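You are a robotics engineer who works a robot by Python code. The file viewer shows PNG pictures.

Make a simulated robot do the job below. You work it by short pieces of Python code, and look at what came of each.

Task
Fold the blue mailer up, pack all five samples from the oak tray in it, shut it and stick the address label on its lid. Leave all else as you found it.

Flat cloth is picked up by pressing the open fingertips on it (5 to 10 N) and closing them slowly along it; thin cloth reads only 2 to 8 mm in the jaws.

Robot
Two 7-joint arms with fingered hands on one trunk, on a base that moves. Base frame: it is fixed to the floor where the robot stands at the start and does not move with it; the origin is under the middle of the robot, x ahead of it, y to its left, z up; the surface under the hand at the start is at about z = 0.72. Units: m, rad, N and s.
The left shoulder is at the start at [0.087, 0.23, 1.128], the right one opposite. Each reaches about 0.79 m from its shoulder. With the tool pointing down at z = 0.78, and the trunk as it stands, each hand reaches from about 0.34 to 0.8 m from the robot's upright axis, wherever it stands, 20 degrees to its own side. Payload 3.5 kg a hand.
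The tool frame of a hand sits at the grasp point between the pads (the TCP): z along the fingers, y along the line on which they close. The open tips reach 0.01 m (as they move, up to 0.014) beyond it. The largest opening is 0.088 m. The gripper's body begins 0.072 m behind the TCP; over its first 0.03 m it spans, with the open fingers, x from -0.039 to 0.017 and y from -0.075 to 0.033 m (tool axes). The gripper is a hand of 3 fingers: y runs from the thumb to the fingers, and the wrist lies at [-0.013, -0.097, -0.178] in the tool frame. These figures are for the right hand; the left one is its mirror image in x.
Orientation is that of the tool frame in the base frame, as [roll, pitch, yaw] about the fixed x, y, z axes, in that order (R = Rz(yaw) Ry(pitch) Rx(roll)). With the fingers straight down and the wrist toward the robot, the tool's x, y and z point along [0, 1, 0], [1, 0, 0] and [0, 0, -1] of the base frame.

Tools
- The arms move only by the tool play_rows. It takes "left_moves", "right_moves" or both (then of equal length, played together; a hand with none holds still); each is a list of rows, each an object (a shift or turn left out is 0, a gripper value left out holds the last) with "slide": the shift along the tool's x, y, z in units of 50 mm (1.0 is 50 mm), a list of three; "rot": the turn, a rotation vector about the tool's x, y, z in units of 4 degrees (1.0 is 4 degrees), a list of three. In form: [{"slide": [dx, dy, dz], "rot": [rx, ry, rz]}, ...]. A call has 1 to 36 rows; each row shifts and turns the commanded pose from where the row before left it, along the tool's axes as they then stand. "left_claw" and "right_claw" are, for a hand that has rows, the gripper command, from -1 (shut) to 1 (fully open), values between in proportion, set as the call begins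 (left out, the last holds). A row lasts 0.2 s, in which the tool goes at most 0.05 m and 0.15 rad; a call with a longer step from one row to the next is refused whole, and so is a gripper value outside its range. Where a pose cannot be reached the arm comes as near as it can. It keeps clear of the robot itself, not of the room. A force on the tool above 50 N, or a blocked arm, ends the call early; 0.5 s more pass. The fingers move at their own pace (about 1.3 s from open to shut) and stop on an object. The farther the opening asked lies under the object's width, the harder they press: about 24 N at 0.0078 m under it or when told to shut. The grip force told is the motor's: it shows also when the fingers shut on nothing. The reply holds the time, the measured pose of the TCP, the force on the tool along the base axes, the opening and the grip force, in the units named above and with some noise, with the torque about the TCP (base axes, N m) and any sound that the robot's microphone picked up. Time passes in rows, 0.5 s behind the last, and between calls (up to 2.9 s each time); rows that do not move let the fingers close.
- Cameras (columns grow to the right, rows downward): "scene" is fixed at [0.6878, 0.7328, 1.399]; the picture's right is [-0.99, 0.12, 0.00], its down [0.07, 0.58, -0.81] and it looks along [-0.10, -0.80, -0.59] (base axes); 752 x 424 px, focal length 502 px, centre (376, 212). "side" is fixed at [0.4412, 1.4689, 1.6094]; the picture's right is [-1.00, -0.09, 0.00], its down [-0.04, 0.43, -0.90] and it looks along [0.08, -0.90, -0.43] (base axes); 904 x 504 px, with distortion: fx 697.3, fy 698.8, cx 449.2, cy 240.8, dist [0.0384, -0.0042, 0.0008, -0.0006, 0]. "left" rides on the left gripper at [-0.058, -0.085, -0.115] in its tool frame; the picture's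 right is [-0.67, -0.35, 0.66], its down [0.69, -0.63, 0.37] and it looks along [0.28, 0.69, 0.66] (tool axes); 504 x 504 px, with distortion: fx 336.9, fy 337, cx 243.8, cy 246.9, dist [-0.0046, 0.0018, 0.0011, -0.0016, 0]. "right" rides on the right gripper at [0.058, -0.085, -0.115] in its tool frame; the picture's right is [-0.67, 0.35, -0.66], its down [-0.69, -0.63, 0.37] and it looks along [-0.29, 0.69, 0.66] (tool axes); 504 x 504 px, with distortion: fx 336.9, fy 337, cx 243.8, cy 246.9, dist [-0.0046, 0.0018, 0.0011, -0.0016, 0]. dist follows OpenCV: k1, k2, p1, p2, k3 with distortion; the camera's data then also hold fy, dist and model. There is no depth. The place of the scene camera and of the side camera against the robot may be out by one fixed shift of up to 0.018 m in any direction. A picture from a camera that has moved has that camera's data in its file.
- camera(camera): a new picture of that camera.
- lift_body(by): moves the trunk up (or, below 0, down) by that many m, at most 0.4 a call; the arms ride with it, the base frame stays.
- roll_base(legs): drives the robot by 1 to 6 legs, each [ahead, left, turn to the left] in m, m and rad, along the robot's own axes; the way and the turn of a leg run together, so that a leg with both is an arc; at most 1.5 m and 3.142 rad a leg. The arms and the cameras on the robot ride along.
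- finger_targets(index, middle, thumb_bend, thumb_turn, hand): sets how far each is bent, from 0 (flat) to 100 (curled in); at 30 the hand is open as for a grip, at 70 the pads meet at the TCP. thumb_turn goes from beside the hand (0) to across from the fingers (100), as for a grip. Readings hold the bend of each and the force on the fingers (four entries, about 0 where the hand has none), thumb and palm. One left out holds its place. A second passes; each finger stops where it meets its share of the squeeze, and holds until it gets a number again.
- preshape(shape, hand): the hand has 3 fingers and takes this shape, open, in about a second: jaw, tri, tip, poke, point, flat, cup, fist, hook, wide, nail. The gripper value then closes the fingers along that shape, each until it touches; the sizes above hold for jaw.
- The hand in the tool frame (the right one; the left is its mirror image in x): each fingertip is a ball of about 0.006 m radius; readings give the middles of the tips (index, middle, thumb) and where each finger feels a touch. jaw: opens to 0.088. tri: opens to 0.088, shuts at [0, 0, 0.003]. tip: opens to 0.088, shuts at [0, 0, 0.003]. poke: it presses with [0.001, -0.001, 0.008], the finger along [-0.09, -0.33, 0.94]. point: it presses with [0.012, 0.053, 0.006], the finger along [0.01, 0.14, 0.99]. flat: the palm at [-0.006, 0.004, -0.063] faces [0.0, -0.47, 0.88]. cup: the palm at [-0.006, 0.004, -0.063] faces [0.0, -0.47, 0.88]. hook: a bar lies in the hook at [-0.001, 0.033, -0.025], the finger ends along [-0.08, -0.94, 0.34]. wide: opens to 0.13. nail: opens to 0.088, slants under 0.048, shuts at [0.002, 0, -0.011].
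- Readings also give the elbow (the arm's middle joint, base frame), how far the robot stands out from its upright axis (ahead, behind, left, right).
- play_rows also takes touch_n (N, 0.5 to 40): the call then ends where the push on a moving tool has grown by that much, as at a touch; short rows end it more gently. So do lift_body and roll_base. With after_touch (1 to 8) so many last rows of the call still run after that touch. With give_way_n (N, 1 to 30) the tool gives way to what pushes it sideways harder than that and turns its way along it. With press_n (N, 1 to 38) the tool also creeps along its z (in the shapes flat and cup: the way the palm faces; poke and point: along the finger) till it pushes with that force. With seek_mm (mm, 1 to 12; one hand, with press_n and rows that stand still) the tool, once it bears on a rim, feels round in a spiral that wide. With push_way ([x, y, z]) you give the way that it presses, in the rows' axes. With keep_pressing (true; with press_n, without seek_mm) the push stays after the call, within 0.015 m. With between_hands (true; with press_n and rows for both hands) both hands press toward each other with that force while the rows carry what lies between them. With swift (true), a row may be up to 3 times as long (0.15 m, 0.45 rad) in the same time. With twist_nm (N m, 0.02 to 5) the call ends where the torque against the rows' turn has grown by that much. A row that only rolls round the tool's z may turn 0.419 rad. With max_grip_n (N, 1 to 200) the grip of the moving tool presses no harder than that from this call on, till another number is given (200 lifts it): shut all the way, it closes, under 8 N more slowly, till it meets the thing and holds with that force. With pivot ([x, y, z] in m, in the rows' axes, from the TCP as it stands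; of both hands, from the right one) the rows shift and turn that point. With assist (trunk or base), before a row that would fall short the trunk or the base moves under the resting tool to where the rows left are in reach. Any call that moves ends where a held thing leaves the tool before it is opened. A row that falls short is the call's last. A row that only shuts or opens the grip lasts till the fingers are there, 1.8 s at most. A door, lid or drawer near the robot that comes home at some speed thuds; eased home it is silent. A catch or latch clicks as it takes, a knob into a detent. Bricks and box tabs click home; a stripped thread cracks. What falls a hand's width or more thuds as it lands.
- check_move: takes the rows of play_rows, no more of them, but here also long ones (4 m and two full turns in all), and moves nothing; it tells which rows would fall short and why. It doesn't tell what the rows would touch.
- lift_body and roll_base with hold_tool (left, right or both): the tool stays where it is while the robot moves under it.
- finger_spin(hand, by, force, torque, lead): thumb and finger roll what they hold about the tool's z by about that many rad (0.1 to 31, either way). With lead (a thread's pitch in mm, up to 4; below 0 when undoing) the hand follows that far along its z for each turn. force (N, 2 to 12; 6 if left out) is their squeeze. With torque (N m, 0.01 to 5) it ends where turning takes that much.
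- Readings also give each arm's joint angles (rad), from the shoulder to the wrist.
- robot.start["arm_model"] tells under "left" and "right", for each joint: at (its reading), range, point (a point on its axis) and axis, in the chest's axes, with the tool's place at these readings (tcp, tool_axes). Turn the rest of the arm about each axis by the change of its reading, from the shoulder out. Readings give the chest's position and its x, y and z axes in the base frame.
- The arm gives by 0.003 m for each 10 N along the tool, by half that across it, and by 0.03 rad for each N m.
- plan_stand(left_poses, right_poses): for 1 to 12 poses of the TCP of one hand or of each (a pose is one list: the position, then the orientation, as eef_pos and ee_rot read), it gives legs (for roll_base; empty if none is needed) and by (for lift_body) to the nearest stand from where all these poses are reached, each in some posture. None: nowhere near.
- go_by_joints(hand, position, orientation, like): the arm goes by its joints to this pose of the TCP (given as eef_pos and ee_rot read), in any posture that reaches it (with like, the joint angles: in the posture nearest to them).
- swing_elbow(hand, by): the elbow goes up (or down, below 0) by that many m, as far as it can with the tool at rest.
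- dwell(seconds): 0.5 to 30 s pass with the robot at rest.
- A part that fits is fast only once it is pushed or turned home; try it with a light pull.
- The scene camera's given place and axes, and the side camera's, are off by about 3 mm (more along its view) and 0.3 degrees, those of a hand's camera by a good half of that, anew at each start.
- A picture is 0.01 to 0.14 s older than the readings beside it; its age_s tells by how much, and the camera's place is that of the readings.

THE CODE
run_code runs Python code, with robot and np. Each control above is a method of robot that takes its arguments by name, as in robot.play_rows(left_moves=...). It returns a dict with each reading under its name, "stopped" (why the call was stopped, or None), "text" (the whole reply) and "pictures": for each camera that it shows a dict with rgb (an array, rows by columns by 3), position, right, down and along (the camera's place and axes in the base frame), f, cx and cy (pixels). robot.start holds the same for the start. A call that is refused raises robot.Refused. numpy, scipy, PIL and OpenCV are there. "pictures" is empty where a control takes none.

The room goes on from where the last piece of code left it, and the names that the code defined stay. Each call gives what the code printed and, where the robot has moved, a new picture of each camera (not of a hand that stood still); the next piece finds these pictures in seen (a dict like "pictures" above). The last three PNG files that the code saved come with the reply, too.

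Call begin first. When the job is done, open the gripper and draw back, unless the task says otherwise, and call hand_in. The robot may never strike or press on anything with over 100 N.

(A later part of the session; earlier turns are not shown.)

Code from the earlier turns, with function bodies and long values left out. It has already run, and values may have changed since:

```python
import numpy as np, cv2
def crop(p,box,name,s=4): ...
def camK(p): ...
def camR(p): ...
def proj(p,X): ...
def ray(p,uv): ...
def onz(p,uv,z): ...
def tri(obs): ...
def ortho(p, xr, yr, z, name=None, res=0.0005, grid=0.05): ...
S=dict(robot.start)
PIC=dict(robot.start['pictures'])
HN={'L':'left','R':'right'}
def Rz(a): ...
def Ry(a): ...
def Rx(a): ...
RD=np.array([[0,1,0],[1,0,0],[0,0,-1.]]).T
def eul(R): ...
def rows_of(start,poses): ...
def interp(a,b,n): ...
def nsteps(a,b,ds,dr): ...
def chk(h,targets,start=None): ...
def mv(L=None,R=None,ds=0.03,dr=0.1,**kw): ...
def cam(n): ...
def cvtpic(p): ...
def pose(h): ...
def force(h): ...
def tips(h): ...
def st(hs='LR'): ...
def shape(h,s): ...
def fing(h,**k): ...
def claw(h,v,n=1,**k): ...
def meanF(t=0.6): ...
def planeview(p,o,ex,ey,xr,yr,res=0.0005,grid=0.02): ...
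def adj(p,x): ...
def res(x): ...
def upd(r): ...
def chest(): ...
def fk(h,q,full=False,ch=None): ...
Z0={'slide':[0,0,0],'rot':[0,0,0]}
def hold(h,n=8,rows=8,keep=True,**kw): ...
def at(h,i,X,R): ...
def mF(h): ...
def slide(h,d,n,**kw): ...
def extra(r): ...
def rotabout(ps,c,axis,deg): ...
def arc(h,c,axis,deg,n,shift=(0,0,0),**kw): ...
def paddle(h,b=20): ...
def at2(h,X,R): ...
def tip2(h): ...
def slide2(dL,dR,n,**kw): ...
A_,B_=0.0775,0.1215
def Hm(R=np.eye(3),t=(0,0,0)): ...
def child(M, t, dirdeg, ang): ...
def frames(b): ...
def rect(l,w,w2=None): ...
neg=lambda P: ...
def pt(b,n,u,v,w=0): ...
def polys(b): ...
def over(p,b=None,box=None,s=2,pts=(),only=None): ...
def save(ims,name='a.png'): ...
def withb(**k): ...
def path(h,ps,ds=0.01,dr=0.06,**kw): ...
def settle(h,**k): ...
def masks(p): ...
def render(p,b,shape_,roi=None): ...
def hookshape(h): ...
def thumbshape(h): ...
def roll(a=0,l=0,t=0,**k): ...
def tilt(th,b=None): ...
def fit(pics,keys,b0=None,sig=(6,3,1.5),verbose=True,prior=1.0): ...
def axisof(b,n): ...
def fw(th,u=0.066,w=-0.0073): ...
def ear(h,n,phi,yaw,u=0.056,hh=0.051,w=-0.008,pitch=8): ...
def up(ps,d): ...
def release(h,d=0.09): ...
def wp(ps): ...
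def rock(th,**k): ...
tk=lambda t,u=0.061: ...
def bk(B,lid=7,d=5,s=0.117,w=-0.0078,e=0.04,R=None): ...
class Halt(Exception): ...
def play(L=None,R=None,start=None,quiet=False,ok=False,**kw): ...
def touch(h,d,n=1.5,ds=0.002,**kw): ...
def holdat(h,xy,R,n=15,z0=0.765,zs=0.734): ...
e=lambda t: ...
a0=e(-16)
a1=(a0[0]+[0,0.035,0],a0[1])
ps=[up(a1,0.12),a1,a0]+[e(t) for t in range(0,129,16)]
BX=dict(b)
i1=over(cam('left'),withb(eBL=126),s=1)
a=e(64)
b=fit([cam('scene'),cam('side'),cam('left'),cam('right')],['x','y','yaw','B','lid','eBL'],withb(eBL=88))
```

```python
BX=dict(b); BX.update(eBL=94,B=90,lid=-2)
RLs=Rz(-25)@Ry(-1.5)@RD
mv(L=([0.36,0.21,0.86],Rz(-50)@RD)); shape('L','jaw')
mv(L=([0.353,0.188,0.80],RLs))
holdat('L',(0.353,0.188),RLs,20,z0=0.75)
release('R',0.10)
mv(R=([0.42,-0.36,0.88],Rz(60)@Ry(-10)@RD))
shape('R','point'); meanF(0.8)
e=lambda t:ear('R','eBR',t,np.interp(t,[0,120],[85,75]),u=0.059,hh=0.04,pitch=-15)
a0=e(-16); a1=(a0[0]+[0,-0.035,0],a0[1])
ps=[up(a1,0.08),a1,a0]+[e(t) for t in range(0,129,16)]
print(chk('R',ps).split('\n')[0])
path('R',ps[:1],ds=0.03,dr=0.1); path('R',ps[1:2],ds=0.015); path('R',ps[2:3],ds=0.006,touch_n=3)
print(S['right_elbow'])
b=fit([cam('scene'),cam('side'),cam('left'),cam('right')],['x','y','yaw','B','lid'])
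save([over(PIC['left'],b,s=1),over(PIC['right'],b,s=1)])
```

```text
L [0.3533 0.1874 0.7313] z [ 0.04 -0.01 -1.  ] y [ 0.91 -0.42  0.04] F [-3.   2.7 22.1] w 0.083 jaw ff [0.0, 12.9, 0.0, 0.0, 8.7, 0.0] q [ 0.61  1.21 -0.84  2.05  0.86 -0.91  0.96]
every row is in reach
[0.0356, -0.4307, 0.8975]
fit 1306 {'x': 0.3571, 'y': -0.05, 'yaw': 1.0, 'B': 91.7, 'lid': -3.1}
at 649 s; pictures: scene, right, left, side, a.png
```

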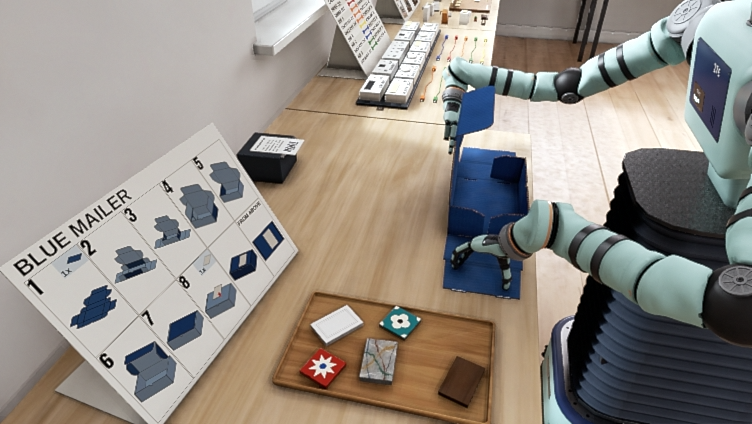

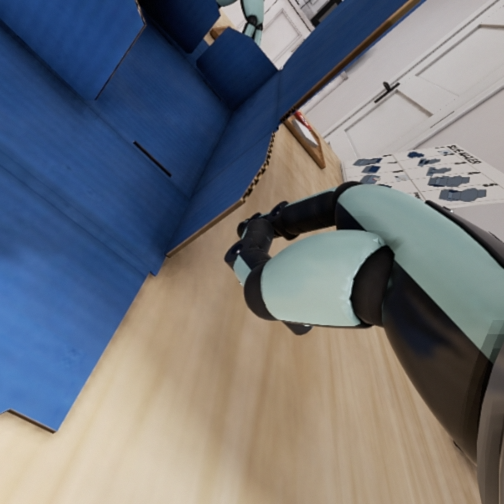

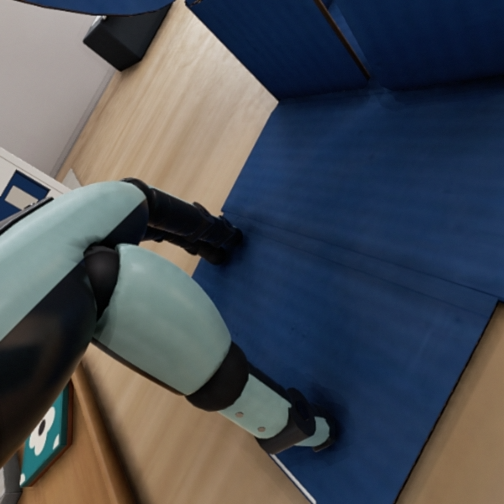

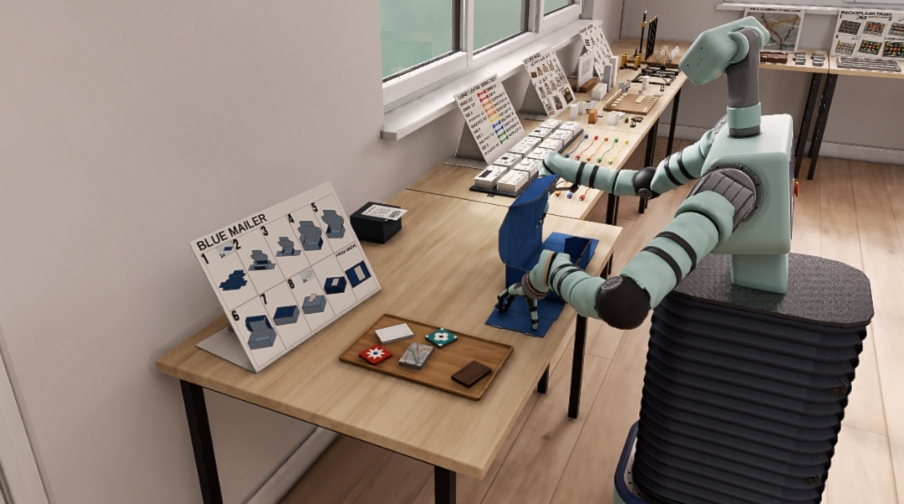

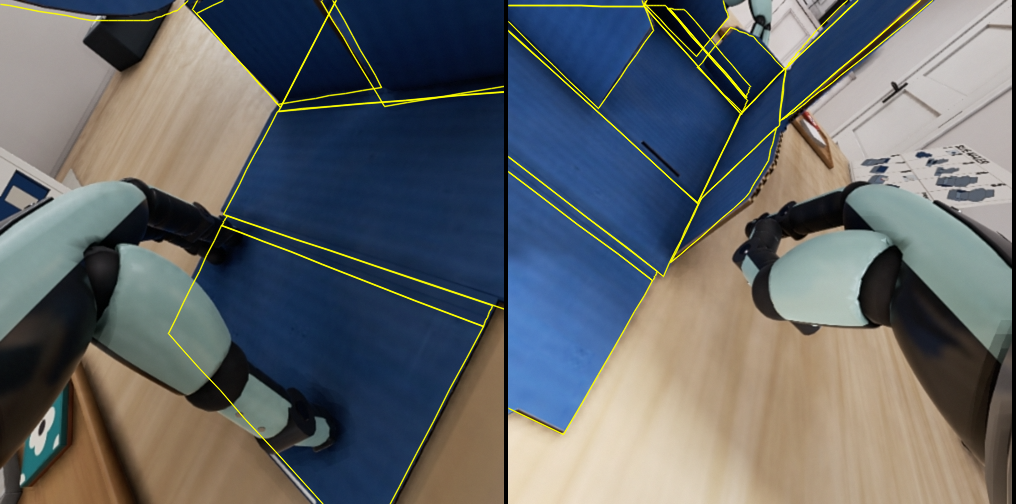

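```python
BX=dict(b); BX.update(B=90,lid=-2,eBL=98)
path('R',[e(t) for t in range(-8,121,8)],touch_n=5)
meanF(1.0); print(tips('R')[0],mF('R'),S['right_finger forces'])
path('R',[e(t) for t in range(112,63,-8)])
a=e(64); path('R',[(a[0]+[0,-0.05,0.03],a[1])]); meanF(0.5)
BX.update(eBR=90)
mv(R=([0.33,-0.27,0.93],Rz(50)@Ry(15)@RD))
b=fit([cam('scene'),cam('side'),cam('left'),cam('right')],['x','y','yaw','B','lid'])
save([over(PIC['right'],b,s=1.5),over(PIC['scene'],None,(420,70,570,310),3)])
```

```text
[ 0.3824 -0.1437  0.7631] [-0.0624 -1.042   0.15  ] [0.8, 0.0, 0.0, 0.0, 0.0, 0.0]
fit 1698 {'x': 0.3567, 'y': -0.0513, 'yaw': 0.9, 'B': 94.6, 'lid': -6.5}
at 665 s; pictures: scene, right, side, a.png
```

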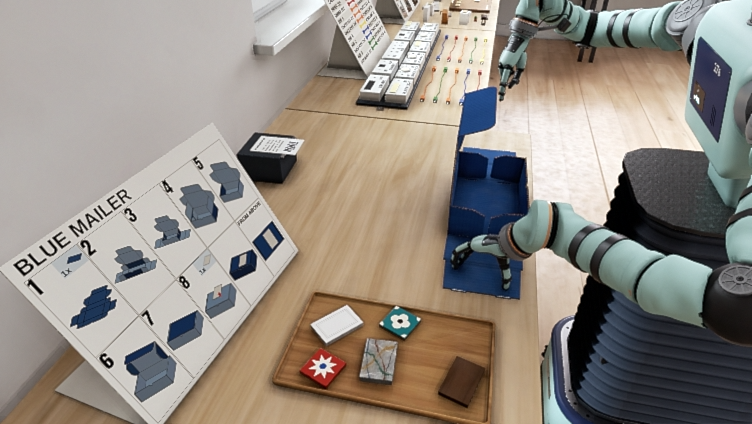

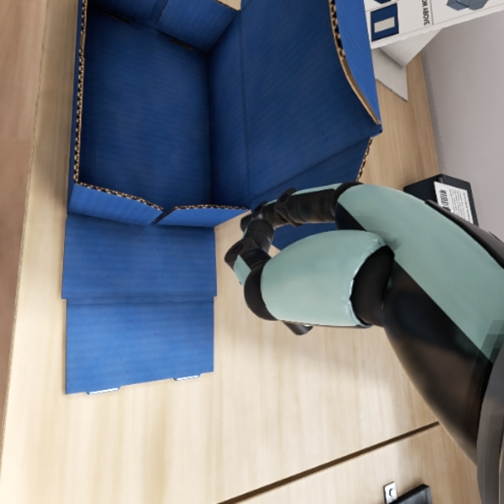

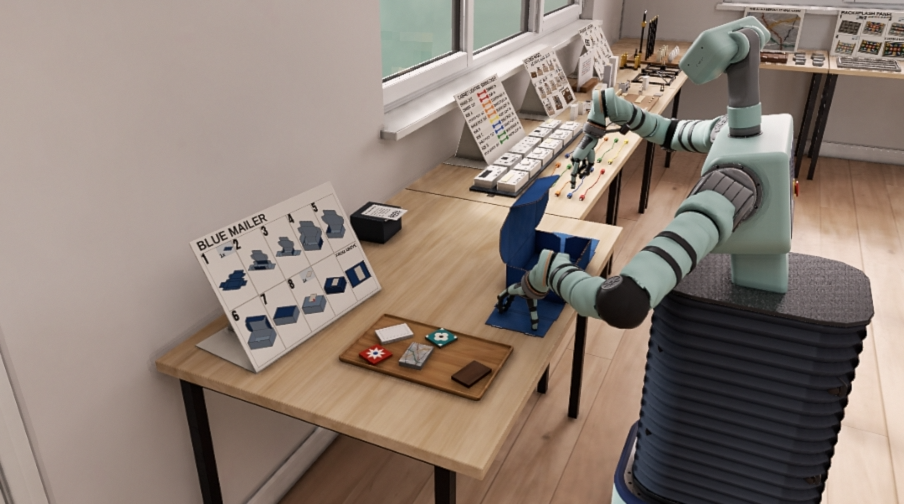

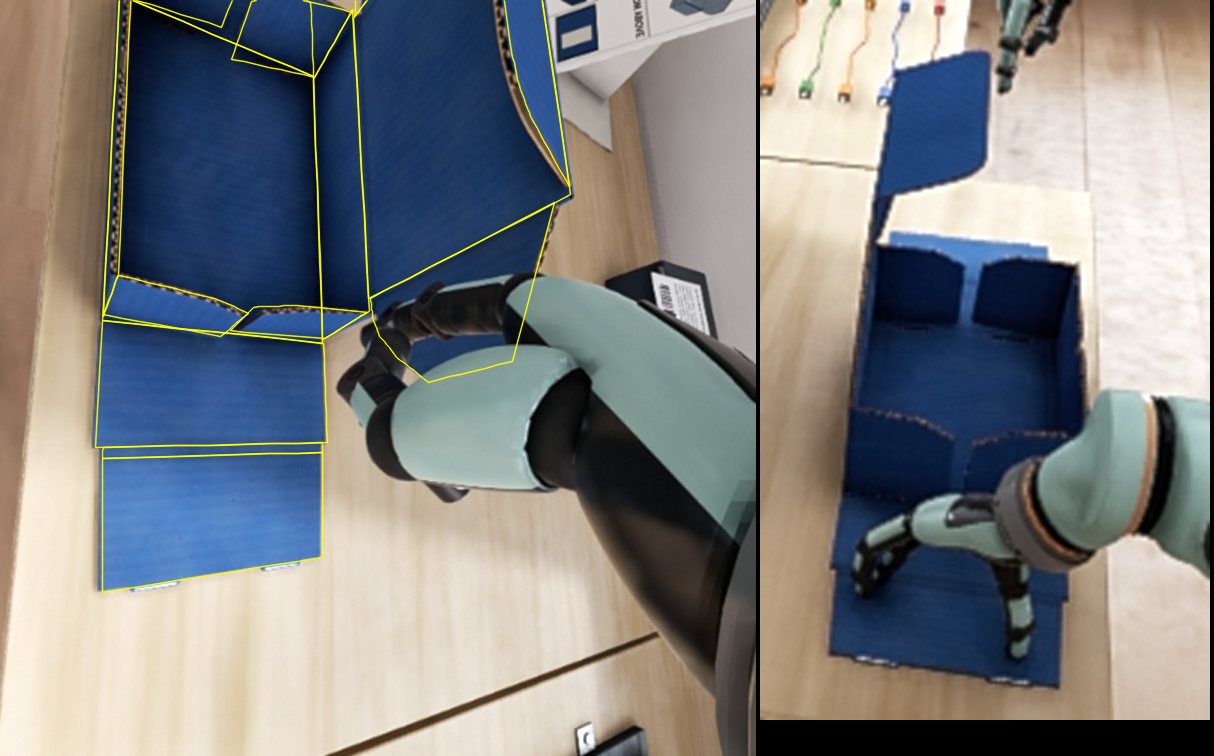

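```python
BX=dict(b); BX.update(B=90,lid=-2)
release('L',0.10)
mv(L=([0.33,0.24,0.90],Rz(-20)@RD),R=([0.29,-0.22,0.92],Rz(20)@RD))
roll(-0.09)
shape('R','jaw'); claw('R',0.0,5)
R0=Rz(1)@RD
X=pt(BX,'F',0.05,0.0); print(X)
print(chk('R',[(X+[0,0,0.1],R0),(X,R0),(X+[-0.056,0,0],R0)]).split('\n')[0])
mv(R=(X+[0,0,0.07],R0)); mv(R=(X,R0),ds=0.01,touch_n=3)
b=fit([cam('scene'),cam('side'),cam('left')],['x','y','yaw'])
claw('R',-1,8,max_grip_n=10); st('R'); print(S['right_gripper_force'],S['right_fingertips'])
save([over(cam('right'),b,s=1),over(cam('left'),b,s=1)])
```

```text
robot [-0.2064 -0.0522] 0.1
[ 0.2784 -0.0525  0.7712]
every row is in reach
fit 813 {'x': 0.3556, 'y': -0.0531, 'yaw': 0.6}
R [ 0.2756 -0.0532  0.7688] z [ 0.    0.01 -1.  ] y [1.   0.02 0.  ] F [-0.7  0.1  0.3] w 0.0006 jaw ff [4.6, 4.0, 0.0, 0.0, 8.8, 0.1] q [ 0.88  0.33 -0.89  1.87  0.85 -2.07  1.84]
10.1 [[0.0045, 0.0049, 0.0027], [-0.0085, 0.0058, 0.0028], [0.0, -0.0062, 0.0011]]
at 687 s; pictures: scene, right, left, side, a.png
```

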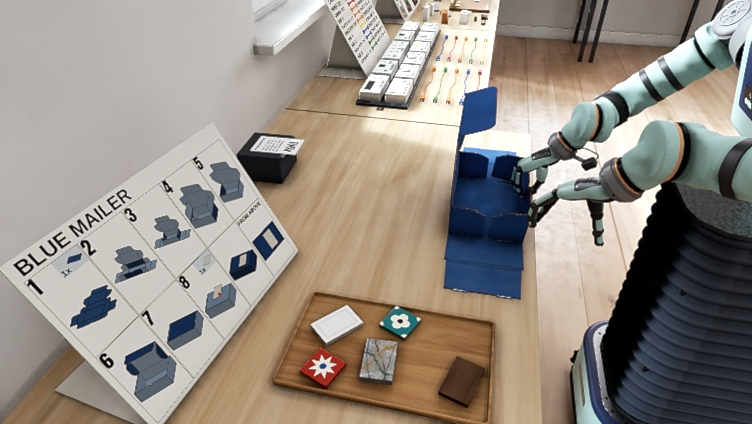

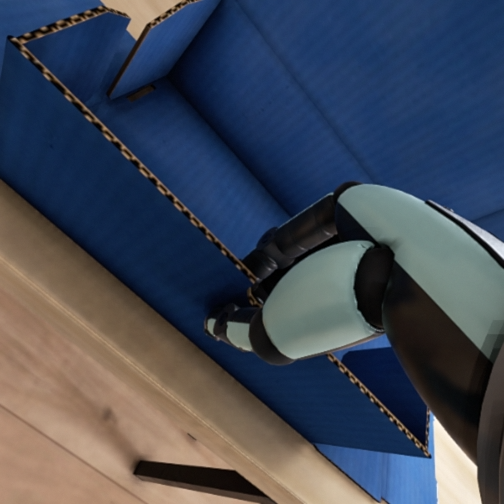

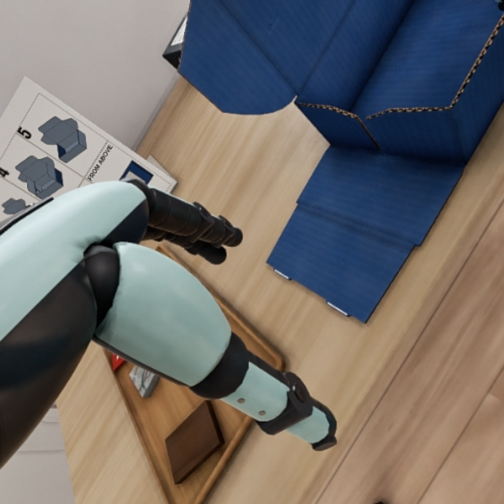

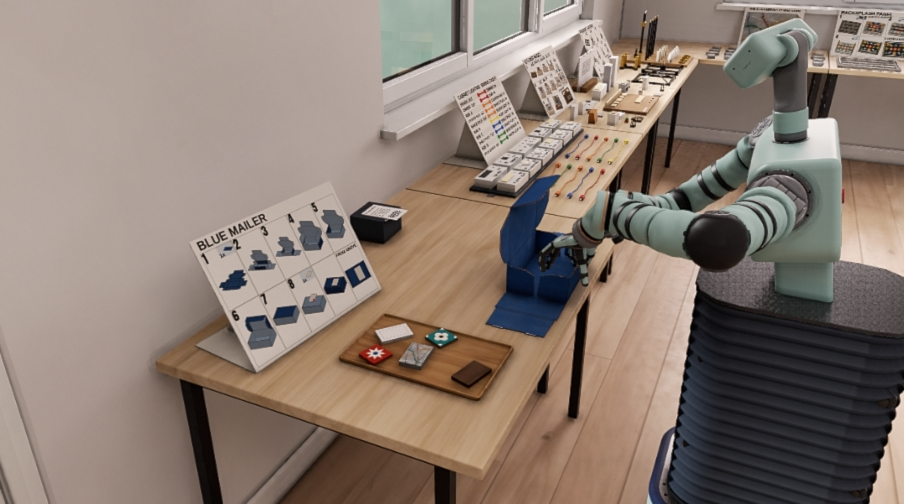

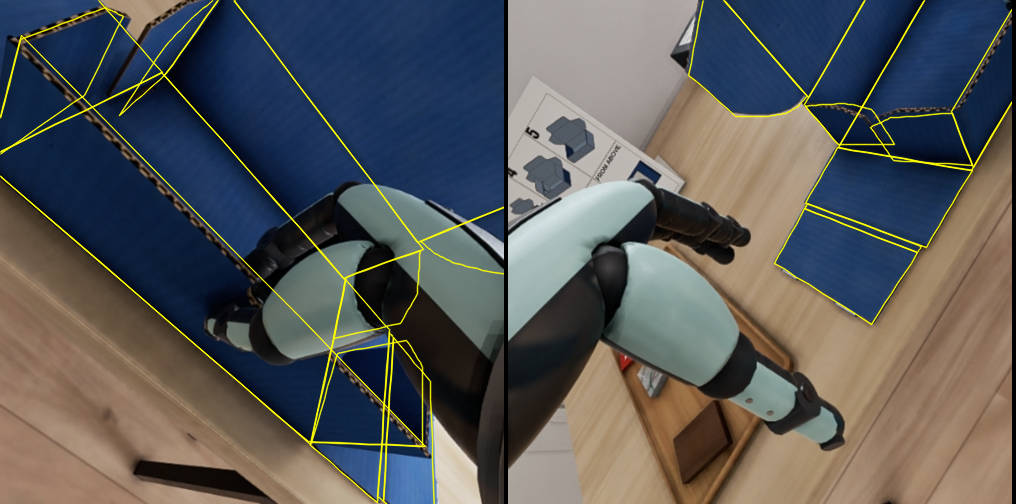

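```python
slide('R',[-0.054,0,0],14)
claw('R',0.0,5,max_grip_n=200); slide('R',[0,0,0.07],7)
claw('R',1,5)
BX.update(x=0.301,y=-0.053,yaw=0.6,eBL=90)
BX=fit([cam('scene'),cam('side'),cam('left'),cam('right')],['x','y','yaw'])
RRb=Rz(35)@Ry(-1.5)@RD
xy=(BX['x']+0.005,BX['y']-0.052)
mv(R=([xy[0],xy[1],0.835],RRb),ds=0.02)
holdat('R',xy,RRb,18,z0=0.75)
thumbshape('L')
BX=fit([cam('scene'),cam('side'),cam('left')],['x','y','yaw'])
print(pt(BX,'L2',0.06,0.0715))
save([over(cam('right'),BX,s=1),over(cam('left'),BX,s=1)])
```

```text
fit 1295 {'x': 0.3005, 'y': -0.0555, 'yaw': -1.8}
R [ 0.307  -0.1086  0.73  ] z [ 0.03  0.02 -1.  ] y [0.82 0.58 0.04] F [-3.5 -2.1 18.2] w 0.0816 jaw ff [0.0, 11.0, 0.0, 0.0, 7.7, 0.1] q [ 0.74  0.55 -0.74  1.79  0.89 -1.32  0.77]
L [[-0.0098, 0.081, -0.0211], [0.0079, 0.0858, -0.0142], [-0.0005, -0.026, -0.0119]] [0.0, 3.0, 38.0, 100.0]
fit 700 {'x': 0.3002, 'y': -0.0563, 'yaw': -1.7}
[0.2369 0.2122 0.7212]
at 712 s; pictures: scene, right, left, side, a.png
```

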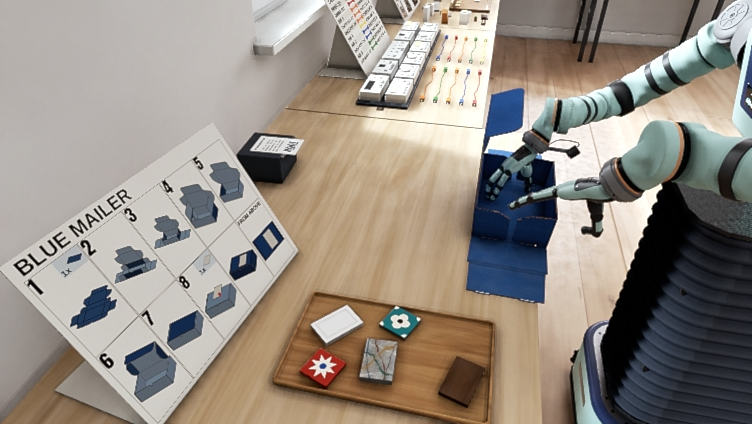

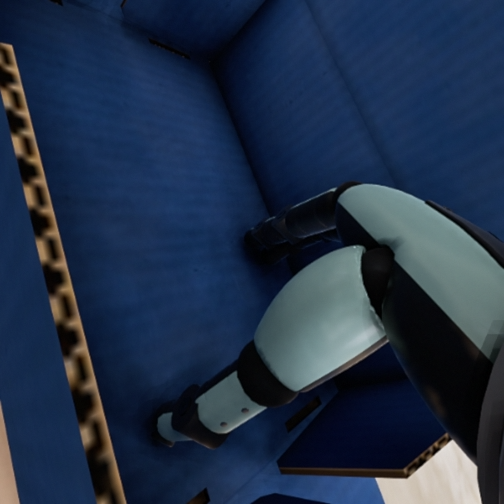

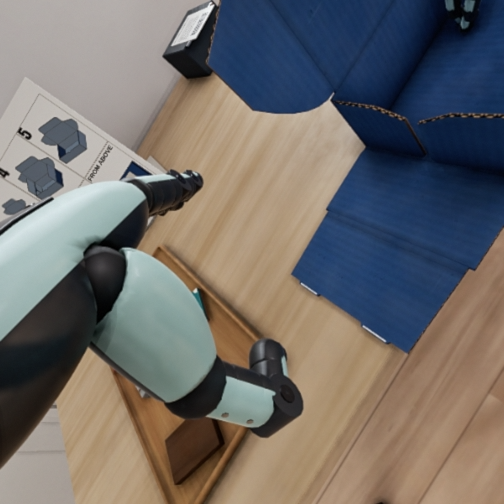

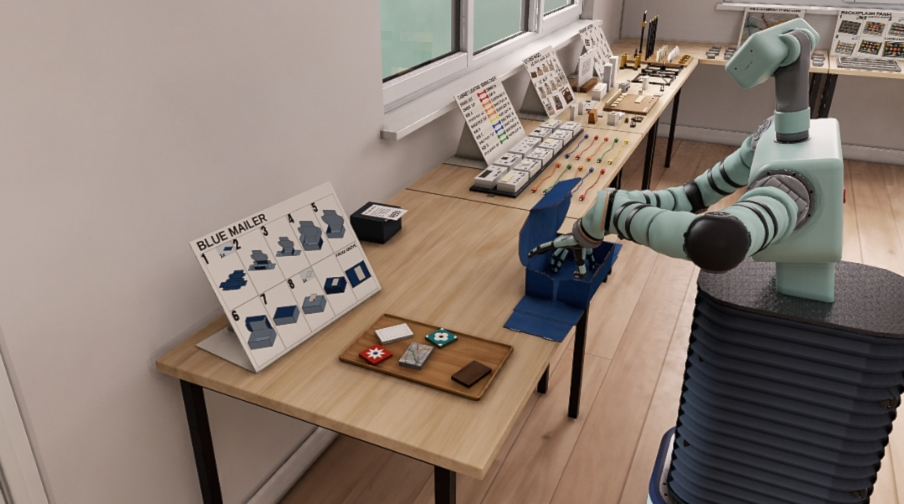

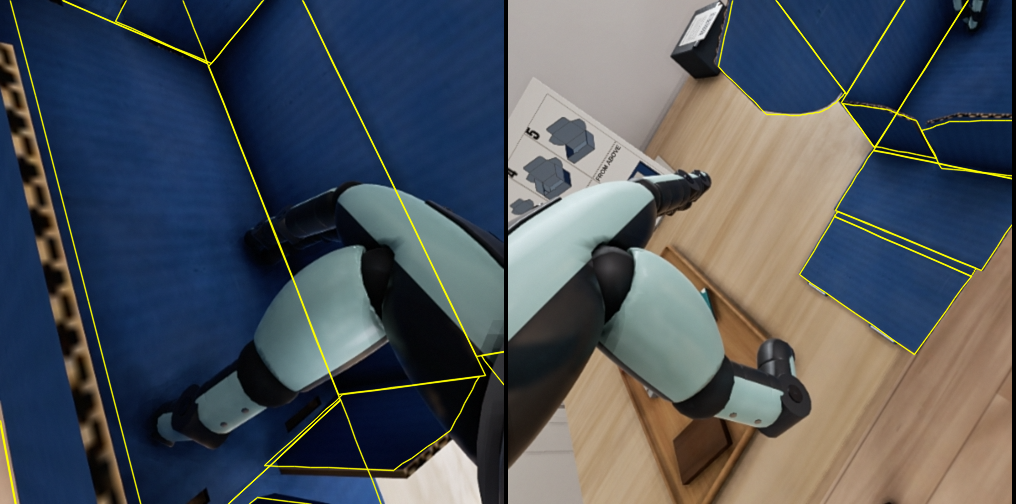

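```python
RLt=Rz(-3)@Ry(-20)@RD
T=lambda X: at('L',2,X,RLt)
def sw(th,u=0.058,ins=0.009,w=-0.0078,el=6):
    return T(pt(withb(L=th,L1=el/2,L2=el/2),'L2',u,0.072-ins,w))
ps=[T([0.205,0.18,0.80]),T([0.205,0.18,0.708]),T([0.2405,0.18,0.708]),sw(20),sw(55)]
print(chk('L',ps).split('\n')[0])
path('L',ps[:1],ds=0.03,dr=0.1); path('L',ps[1:2],ds=0.015)
path('L',ps[2:3],ds=0.004,touch_n=2.5); print(tips('L')[2])
path('L',[T([0.2405,0.18,0.729])],ds=0.004,touch_n=5); meanF(0.5); print(tips('L')[2],mF('L'),S['left_finger forces'])
save([over(cam('left'),withb(L=7),s=1.3)])
```

```text
every row is in reach
[0.2393 0.1795 0.7071]
[0.2393 0.1794 0.7294] [-0.0573  0.16   -0.22  ] [0.0, 0.0, 0.0, 0.0, 0.5, 0.1]
at 722 s; pictures: scene, left, side, a.png
```

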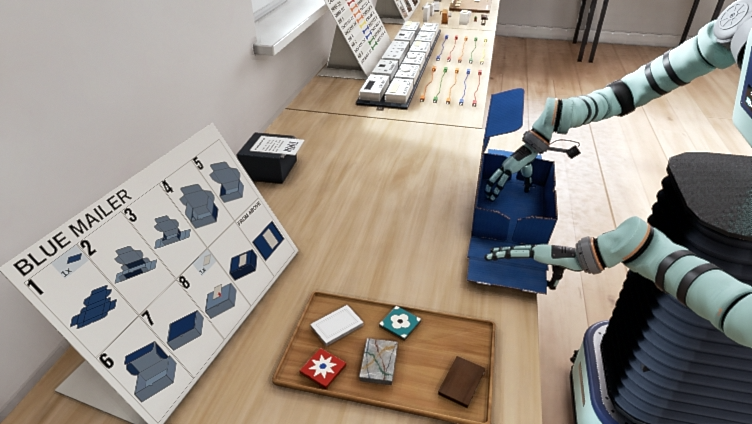

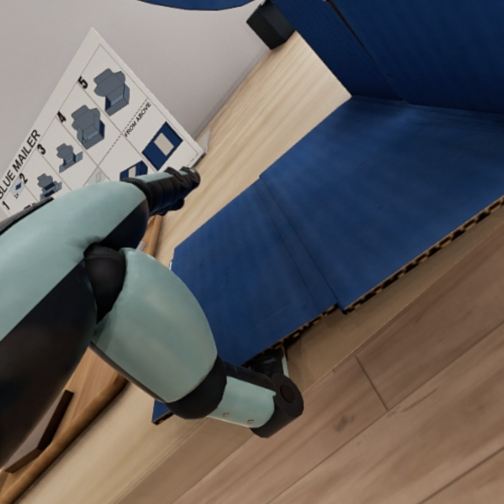

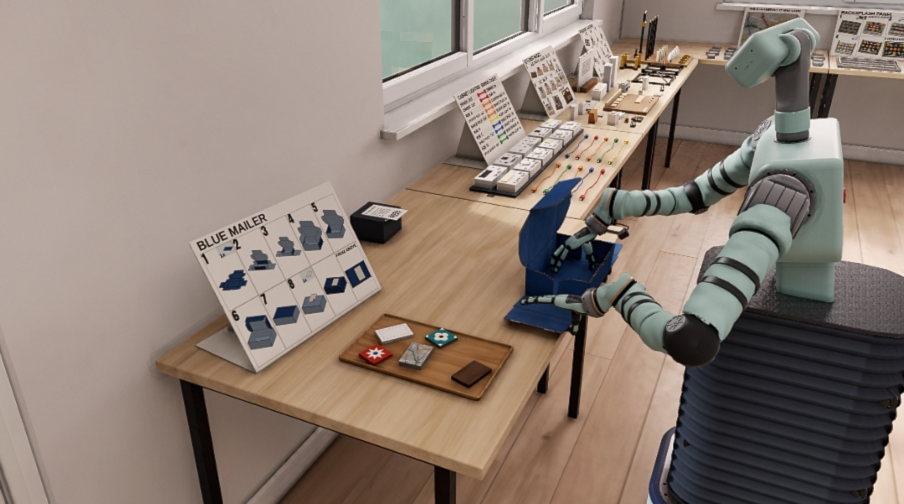

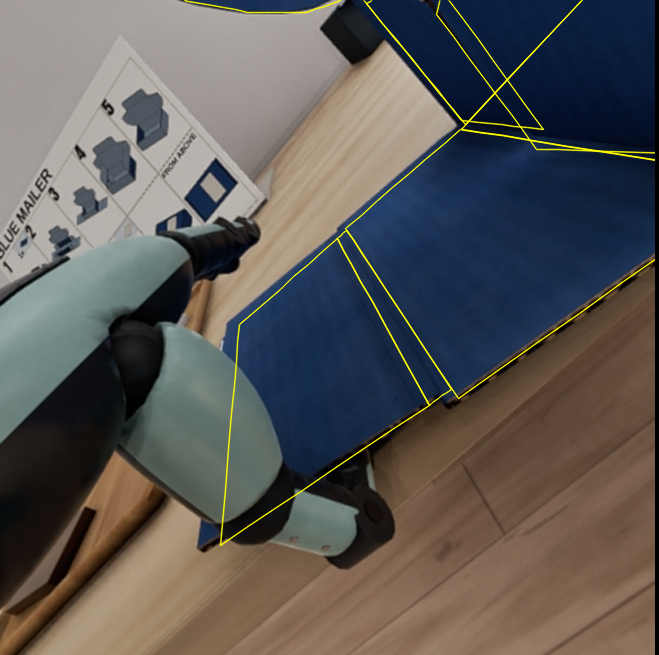

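```python
BX['y']+=0.002
path('L',[T([0.2445,0.185,0.733]),sw(9,u=0.05),sw(13)]+[sw(t) for t in range(18,59,5)],ds=0.008,touch_n=5)
meanF(0.8); print(tips('L')[2],mF('L'),S['left_finger forces'])
b=fit([cam('scene'),cam('side'),cam('left')],['x','y','yaw','L','L1'],withb(L=58,L1=3,L2=3))
i1=over(PIC['scene'],b,(420,70,620,310),2)
path('L',[sw(t,el=0) for t in range(55,14,-8)]); meanF(0.5); print(mF('L'),S['left_finger forces'])
slide('L',[-0.03,0,0],6)
b=fit([cam('scene'),cam('side'),cam('left')],['x','y','yaw','L','L1'],withb(L=30,L1=0,L2=0))
save([i1,over(PIC['scene'],b,(420,70,620,310),2),over(PIC['left'],b,s=1)])
```

```text
[0.2433 0.1473 0.8445] [-0.1452  0.7022 -0.44  ] [0.1, 0.0, 0.0, 0.0, 0.8, 0.0]
fit 1007 {'x': 0.2997, 'y': -0.0558, 'yaw': -1.3, 'L': 55.2, 'L1': 9.0}
[0.1125 0.6351 0.6   ] [0.0, 0.1, 0.0, 0.0, 0.0, 0.1]
fit 567 {'x': 0.3, 'y': -0.0538, 'yaw': -1.1, 'L': 26.6, 'L1': -4.2}
at 738 s; pictures: scene, left, side, a.png
```

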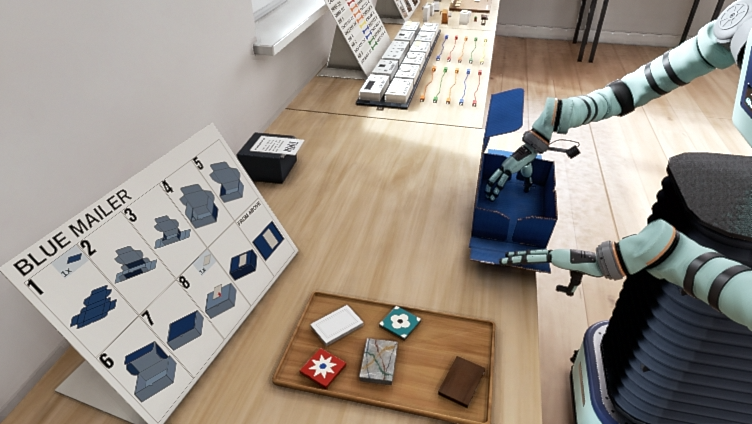

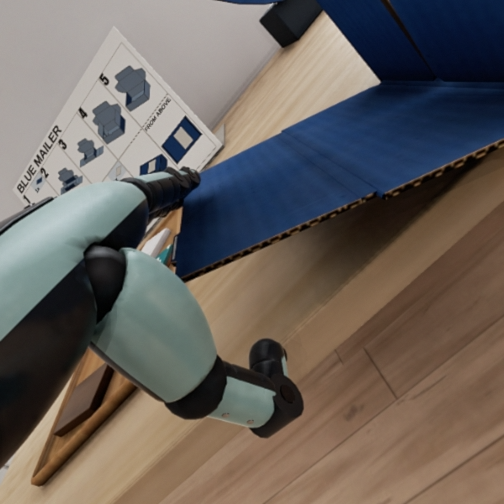

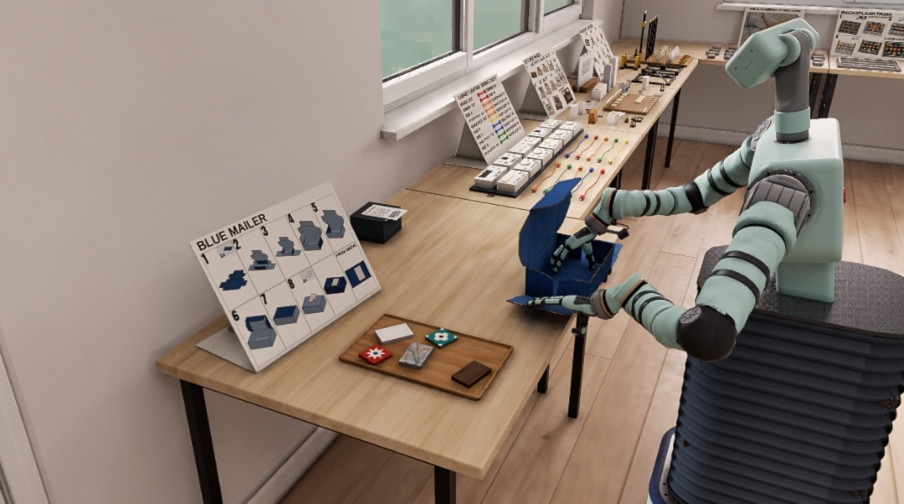

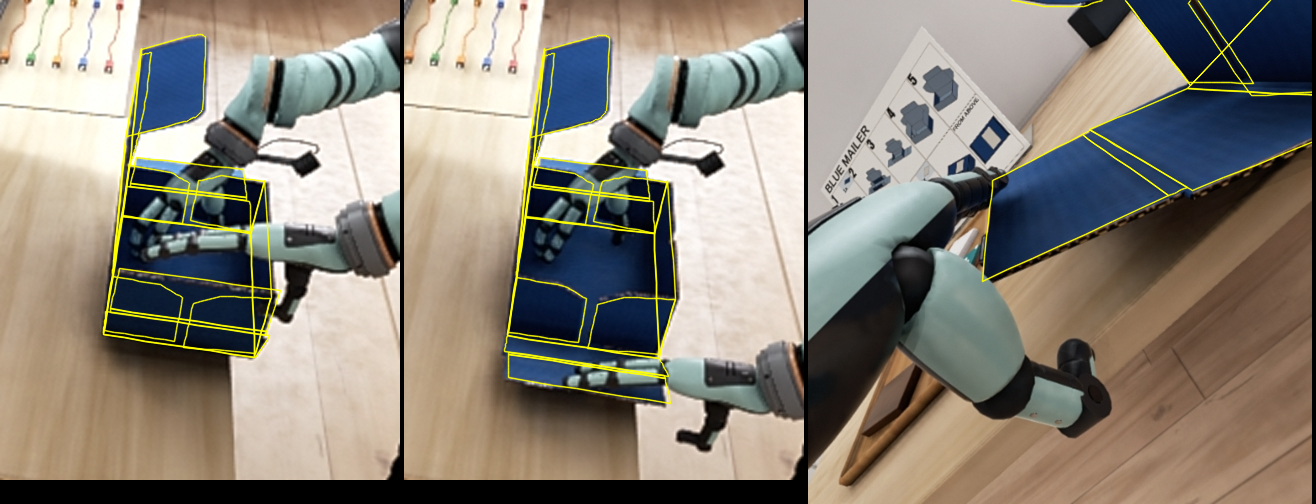

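```python
BX=dict(b); BX.update(L=25,L1=0,L2=0)
p,R=pose('L'); mv(L=(p+[-0.02,0.05,0.04],R),ds=0.015)
mv(L=([0.25,0.27,0.88],Rz(-45)@RD))
mv(L=([0.295,0.30,0.87],Rz(-90)@RD)); print(S['left_elbow'])
shape('L','jaw'); FP={}
for v in [70,80,60,50,40,30,20,10,0]:
    fing('L',index=v,middle=v,thumb_bend=30) ; meanF(0.5); FP[v]=np.array(S['left_fingertips']); print(v,FP[v][:2].round(4).tolist(),S['left_bend'])
for v in [50,60,70,80]:
    fing('L',thumb_bend=v); meanF(0.5); print('th',v,S['left_fingertips'][2],S['left_bend'])
```

```text
[0.1819, 0.4154, 1.0857]
70 [[-0.005, 0.0056, 0.0042], [0.0089, 0.0058, 0.0033]] [70.0, 70.0, 34.0, 97.0]
80 [[-0.0045, -0.0099, -0.0103], [0.009, -0.0074, -0.0126]] [80.0, 80.0, 33.0, 98.0]
60 [[-0.0048, 0.0173, 0.0024], [0.0094, 0.0169, 0.0031]] [61.0, 60.0, 33.0, 97.0]
50 [[-0.0054, 0.0266, 0.0022], [0.0091, 0.0281, 0.0027]] [50.0, 50.0, 34.0, 97.0]
40 [[-0.0056, 0.0388, 0.0026], [0.0091, 0.039, 0.0034]] [40.0, 40.0, 34.0, 97.0]
30 [[-0.0048, 0.0493, 0.0024], [0.0096, 0.0495, 0.0033]] [30.0, 30.0, 34.0, 97.0]
20 [[-0.0077, 0.0615, -0.0033], [0.0095, 0.0657, -0.0006]] [19.0, 20.0, 34.0, 97.0]
10 [[-0.0077, 0.0723, -0.0112], [0.0098, 0.077, -0.0072]] [10.0, 10.0, 31.0, 99.0]
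0 [[-0.0094, 0.0805, -0.0213], [0.0094, 0.0885, -0.0168]] [0.0, 0.0, 31.0, 99.0]
th 50 [-0.0019, -0.0409, 0.0028] [0.0, 0.0, 32.0, 100.0]
th 60 [-0.0031, -0.0305, 0.005] [0.0, 0.0, 32.0, 100.0]
th 70 [-0.0043, -0.0167, 0.0048] [0.0, 0.0, 33.0, 100.0]
th 80 [-0.004, 0.0013, 0.0] [0.0, 0.0, 82.0, 82.0]
at 770 s; pictures: scene, left, side
```

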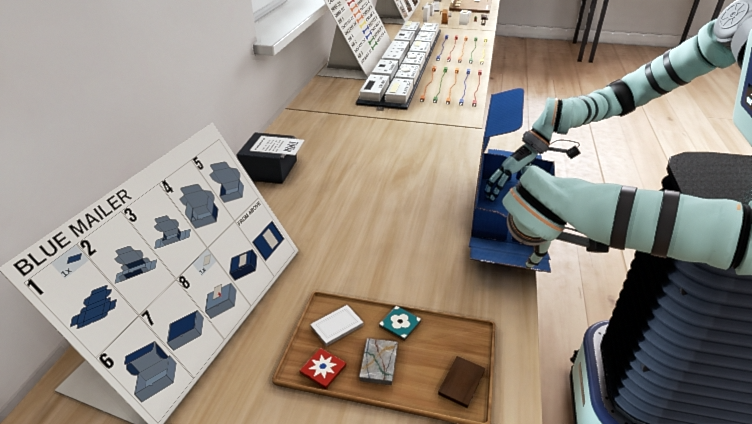

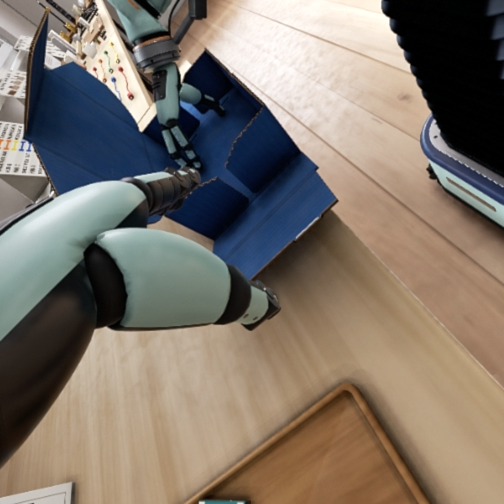

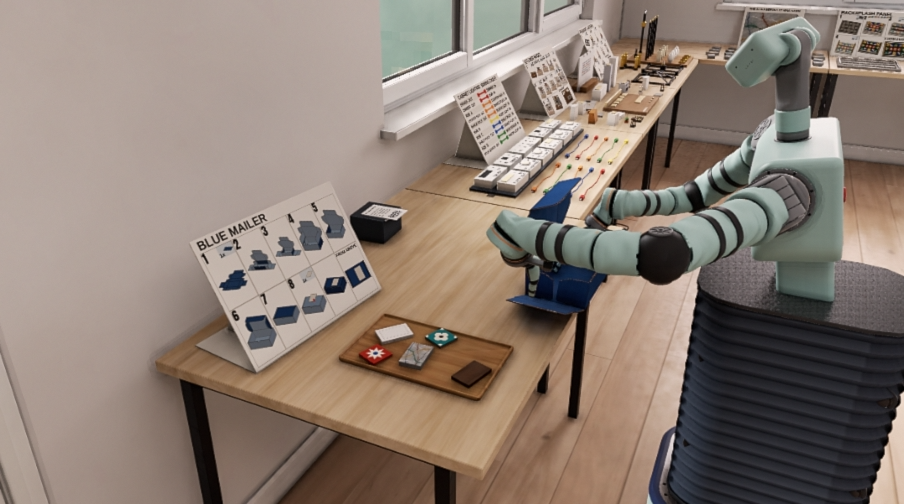

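```python
settle('L',index=11,middle=15,thumb_bend=74); meanF(1.0); print(S['left_fingertips'])
def cs(side,q,h,xo=-0.005,b=None):
    "cross-section point: q inward from the side crease, h over the table"
    b=b or BX; sg=1 if side=='L' else -1
    X=pt(b,'base',xo,sg*(B_-q)); X[2]=0.72+h; return X
def RS(side,pitch=-8): return Rz(BX['yaw']+(-90 if side=='L' else 90))@Ry(pitch)@RD
def qh(side,X):
    sg=1 if side=='L' else -1; v=np.linalg.inv(frames(BX)['base'])@np.r_[X,1]; return np.round([B_-sg*v[1],X[2]-0.72,v[0]],4)
def phA(side,th,r=0.145,w=0.008,pitch=-8):
    t=np.radians(th); return at2(side,cs(side,-r*np.cos(t)-w*np.sin(t),0.0012+r*np.sin(t)-w*np.cos(t)),RS(side,pitch))
def phB(side,phi,r=0.062,w=0.008,pitch=-8):
    t=np.radians(phi); return at2(side,cs(side,0.0035+r*np.sin(t)-w*np.cos(t),0.079+r*np.cos(t)+w*np.sin(t)),RS(side,pitch))
a0=at2('L',cs('L',-0.175,0.05),RS('L')); a1=at2('L',cs('L',-0.148,0.05),RS('L'))
ps=[up(a0,0.06),a0,a1]+[phA('L',t) for t in (30,50,70,90)]+[phB('L',t) for t in (30,60,90,120)]
print(chk('L',ps).split('\n')[0]); print('thumb at a0',a0[0]+a0[1]@np.array(S['left_fingertips'][2]))
```

```text
L [[-0.0079, 0.0711, -0.0109], [0.009, 0.0708, -0.0034], [-0.0062, -0.0012, 0.0002]] [11.0, 15.0, 74.0, 96.0]
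[[-0.0079, 0.0711, -0.0109], [0.009, 0.0708, -0.0034], [-0.0062, -0.0012, 0.0002]]
every row is in reach
thumb at a0 [0.2955 0.3133 0.7527]
at 775 s; pictures: scene, left, side
```

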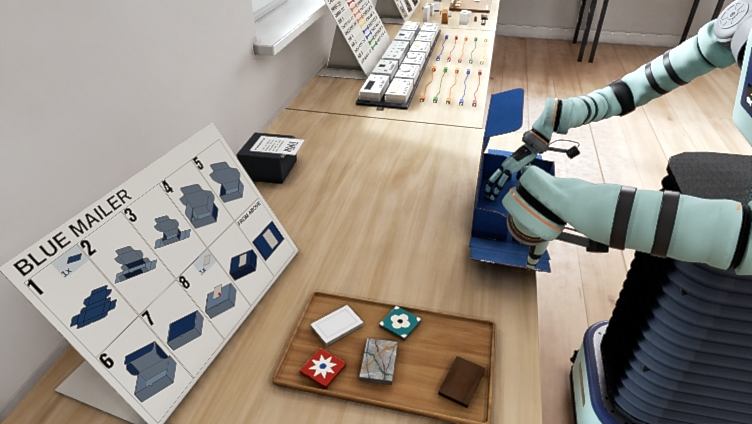

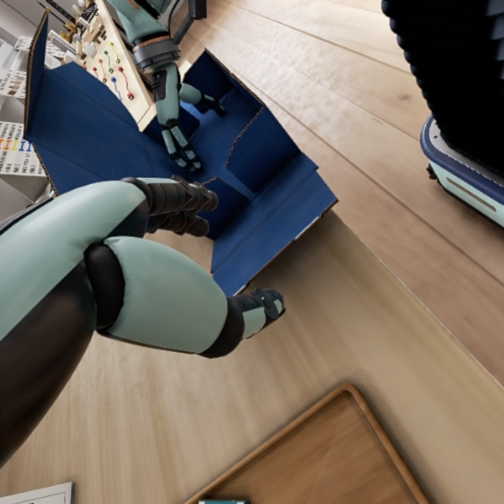

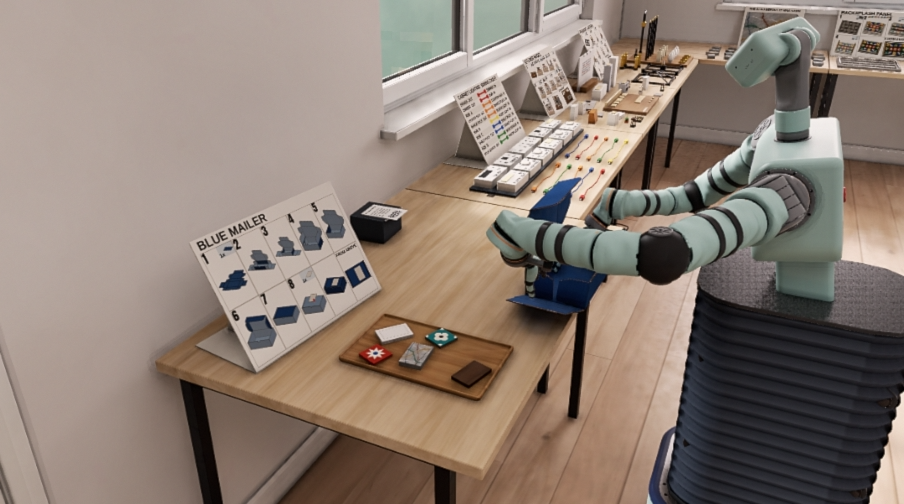

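```python
path('L',[up(a0,0.06)],ds=0.02); path('L',[a0],ds=0.012); path('L',[a1],ds=0.006,touch_n=4)
path('L',[phA('L',t,r=np.interp(t,[25,45],[0.152,0.145])) for t in range(26,82,6)],touch_n=4)
meanF(0.6); print(qh('L',tip2('L')),mF('L'),S['left_finger forces'])
b=fit([cam('scene'),cam('side'),cam('left')],['x','y','yaw','L','L1'],withb(L=76,L1=4,L2=4))
save([over(PIC['left'],b,s=1),over(cam('right'),b,s=1),over(PIC['scene'],b,(420,70,620,310),2)])
```

```text
[-0.0307  0.1482 -0.0056] [-0.3045  0.6132 -0.15  ] [0.7, 0.1, 0.1, 0.0, 0.0, 0.0]
fit 691 {'x': 0.299, 'y': -0.0568, 'yaw': -1.5, 'L': 91.6, 'L1': -17.6}
at 791 s; pictures: scene, left, side, a.png
```

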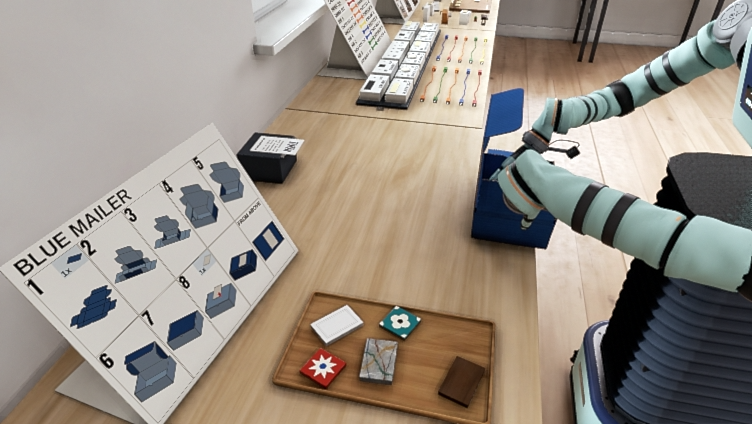

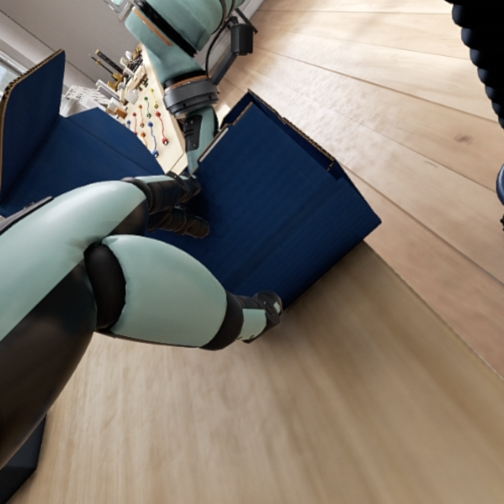

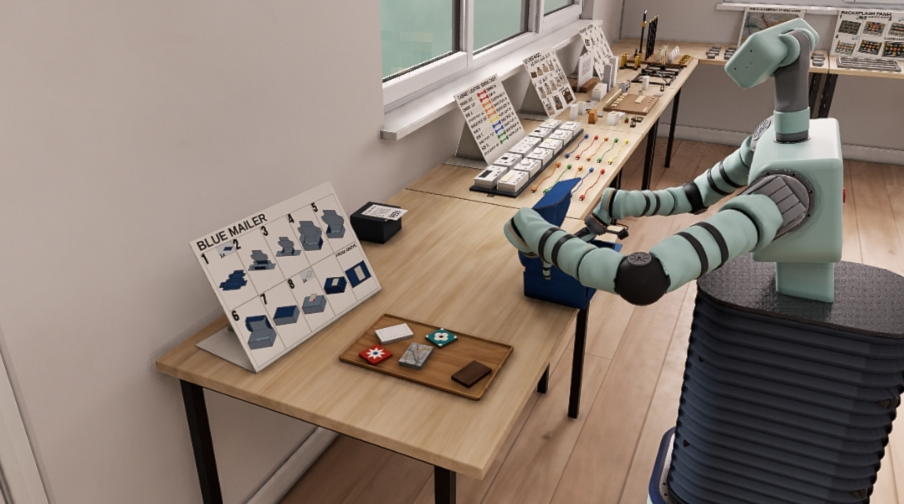

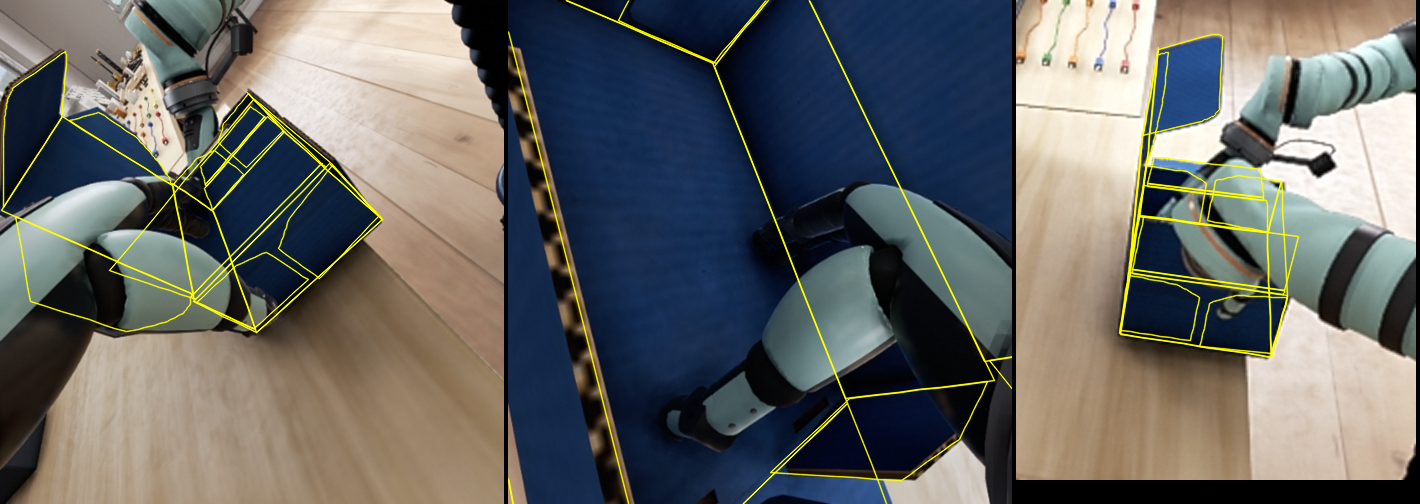

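```python
path('L',[phA('L',85,r=0.142)]+[phB('L',t,r=0.060) for t in (0,8,16,24,30)],ds=0.006,touch_n=5)
meanF(0.6); print(qh('L',tip2('L')),mF('L'),S['left_finger forces'])
i1=cam('left')['rgb']; i1s=cam('side')
path('L',[phB('L',t,r=0.060) for t in (38,46,54,62)],ds=0.006,touch_n=5)
meanF(0.6); print(qh('L',tip2('L')),mF('L'),S['left_finger forces'],qh('L',tips('L')[2]))
bb=withb(L=90,L1=31,L2=31)
def bright(im,g=0.6): return (255*(im/255.)**g).astype(np.uint8)
save([bright(i1),bright(over(cam('left'),bb,s=1,only=['L','L1','L2'])),bright(cam('right')['rgb'])])
```

```text
[ 0.0289  0.1393 -0.0007] [-0.6155  1.6597  1.15  ] [0.0, 1.9, 0.0, 0.1, 0.1, 0.1]
[ 0.0538  0.1172 -0.0102] [ 0.3251 -0.2554  2.04  ] [0.0, 1.6, 0.0, 0.0, 0.0, 0.0] [-0.0235  0.0904 -0.0118]
at 800 s; pictures: scene, left, side, a.png
```

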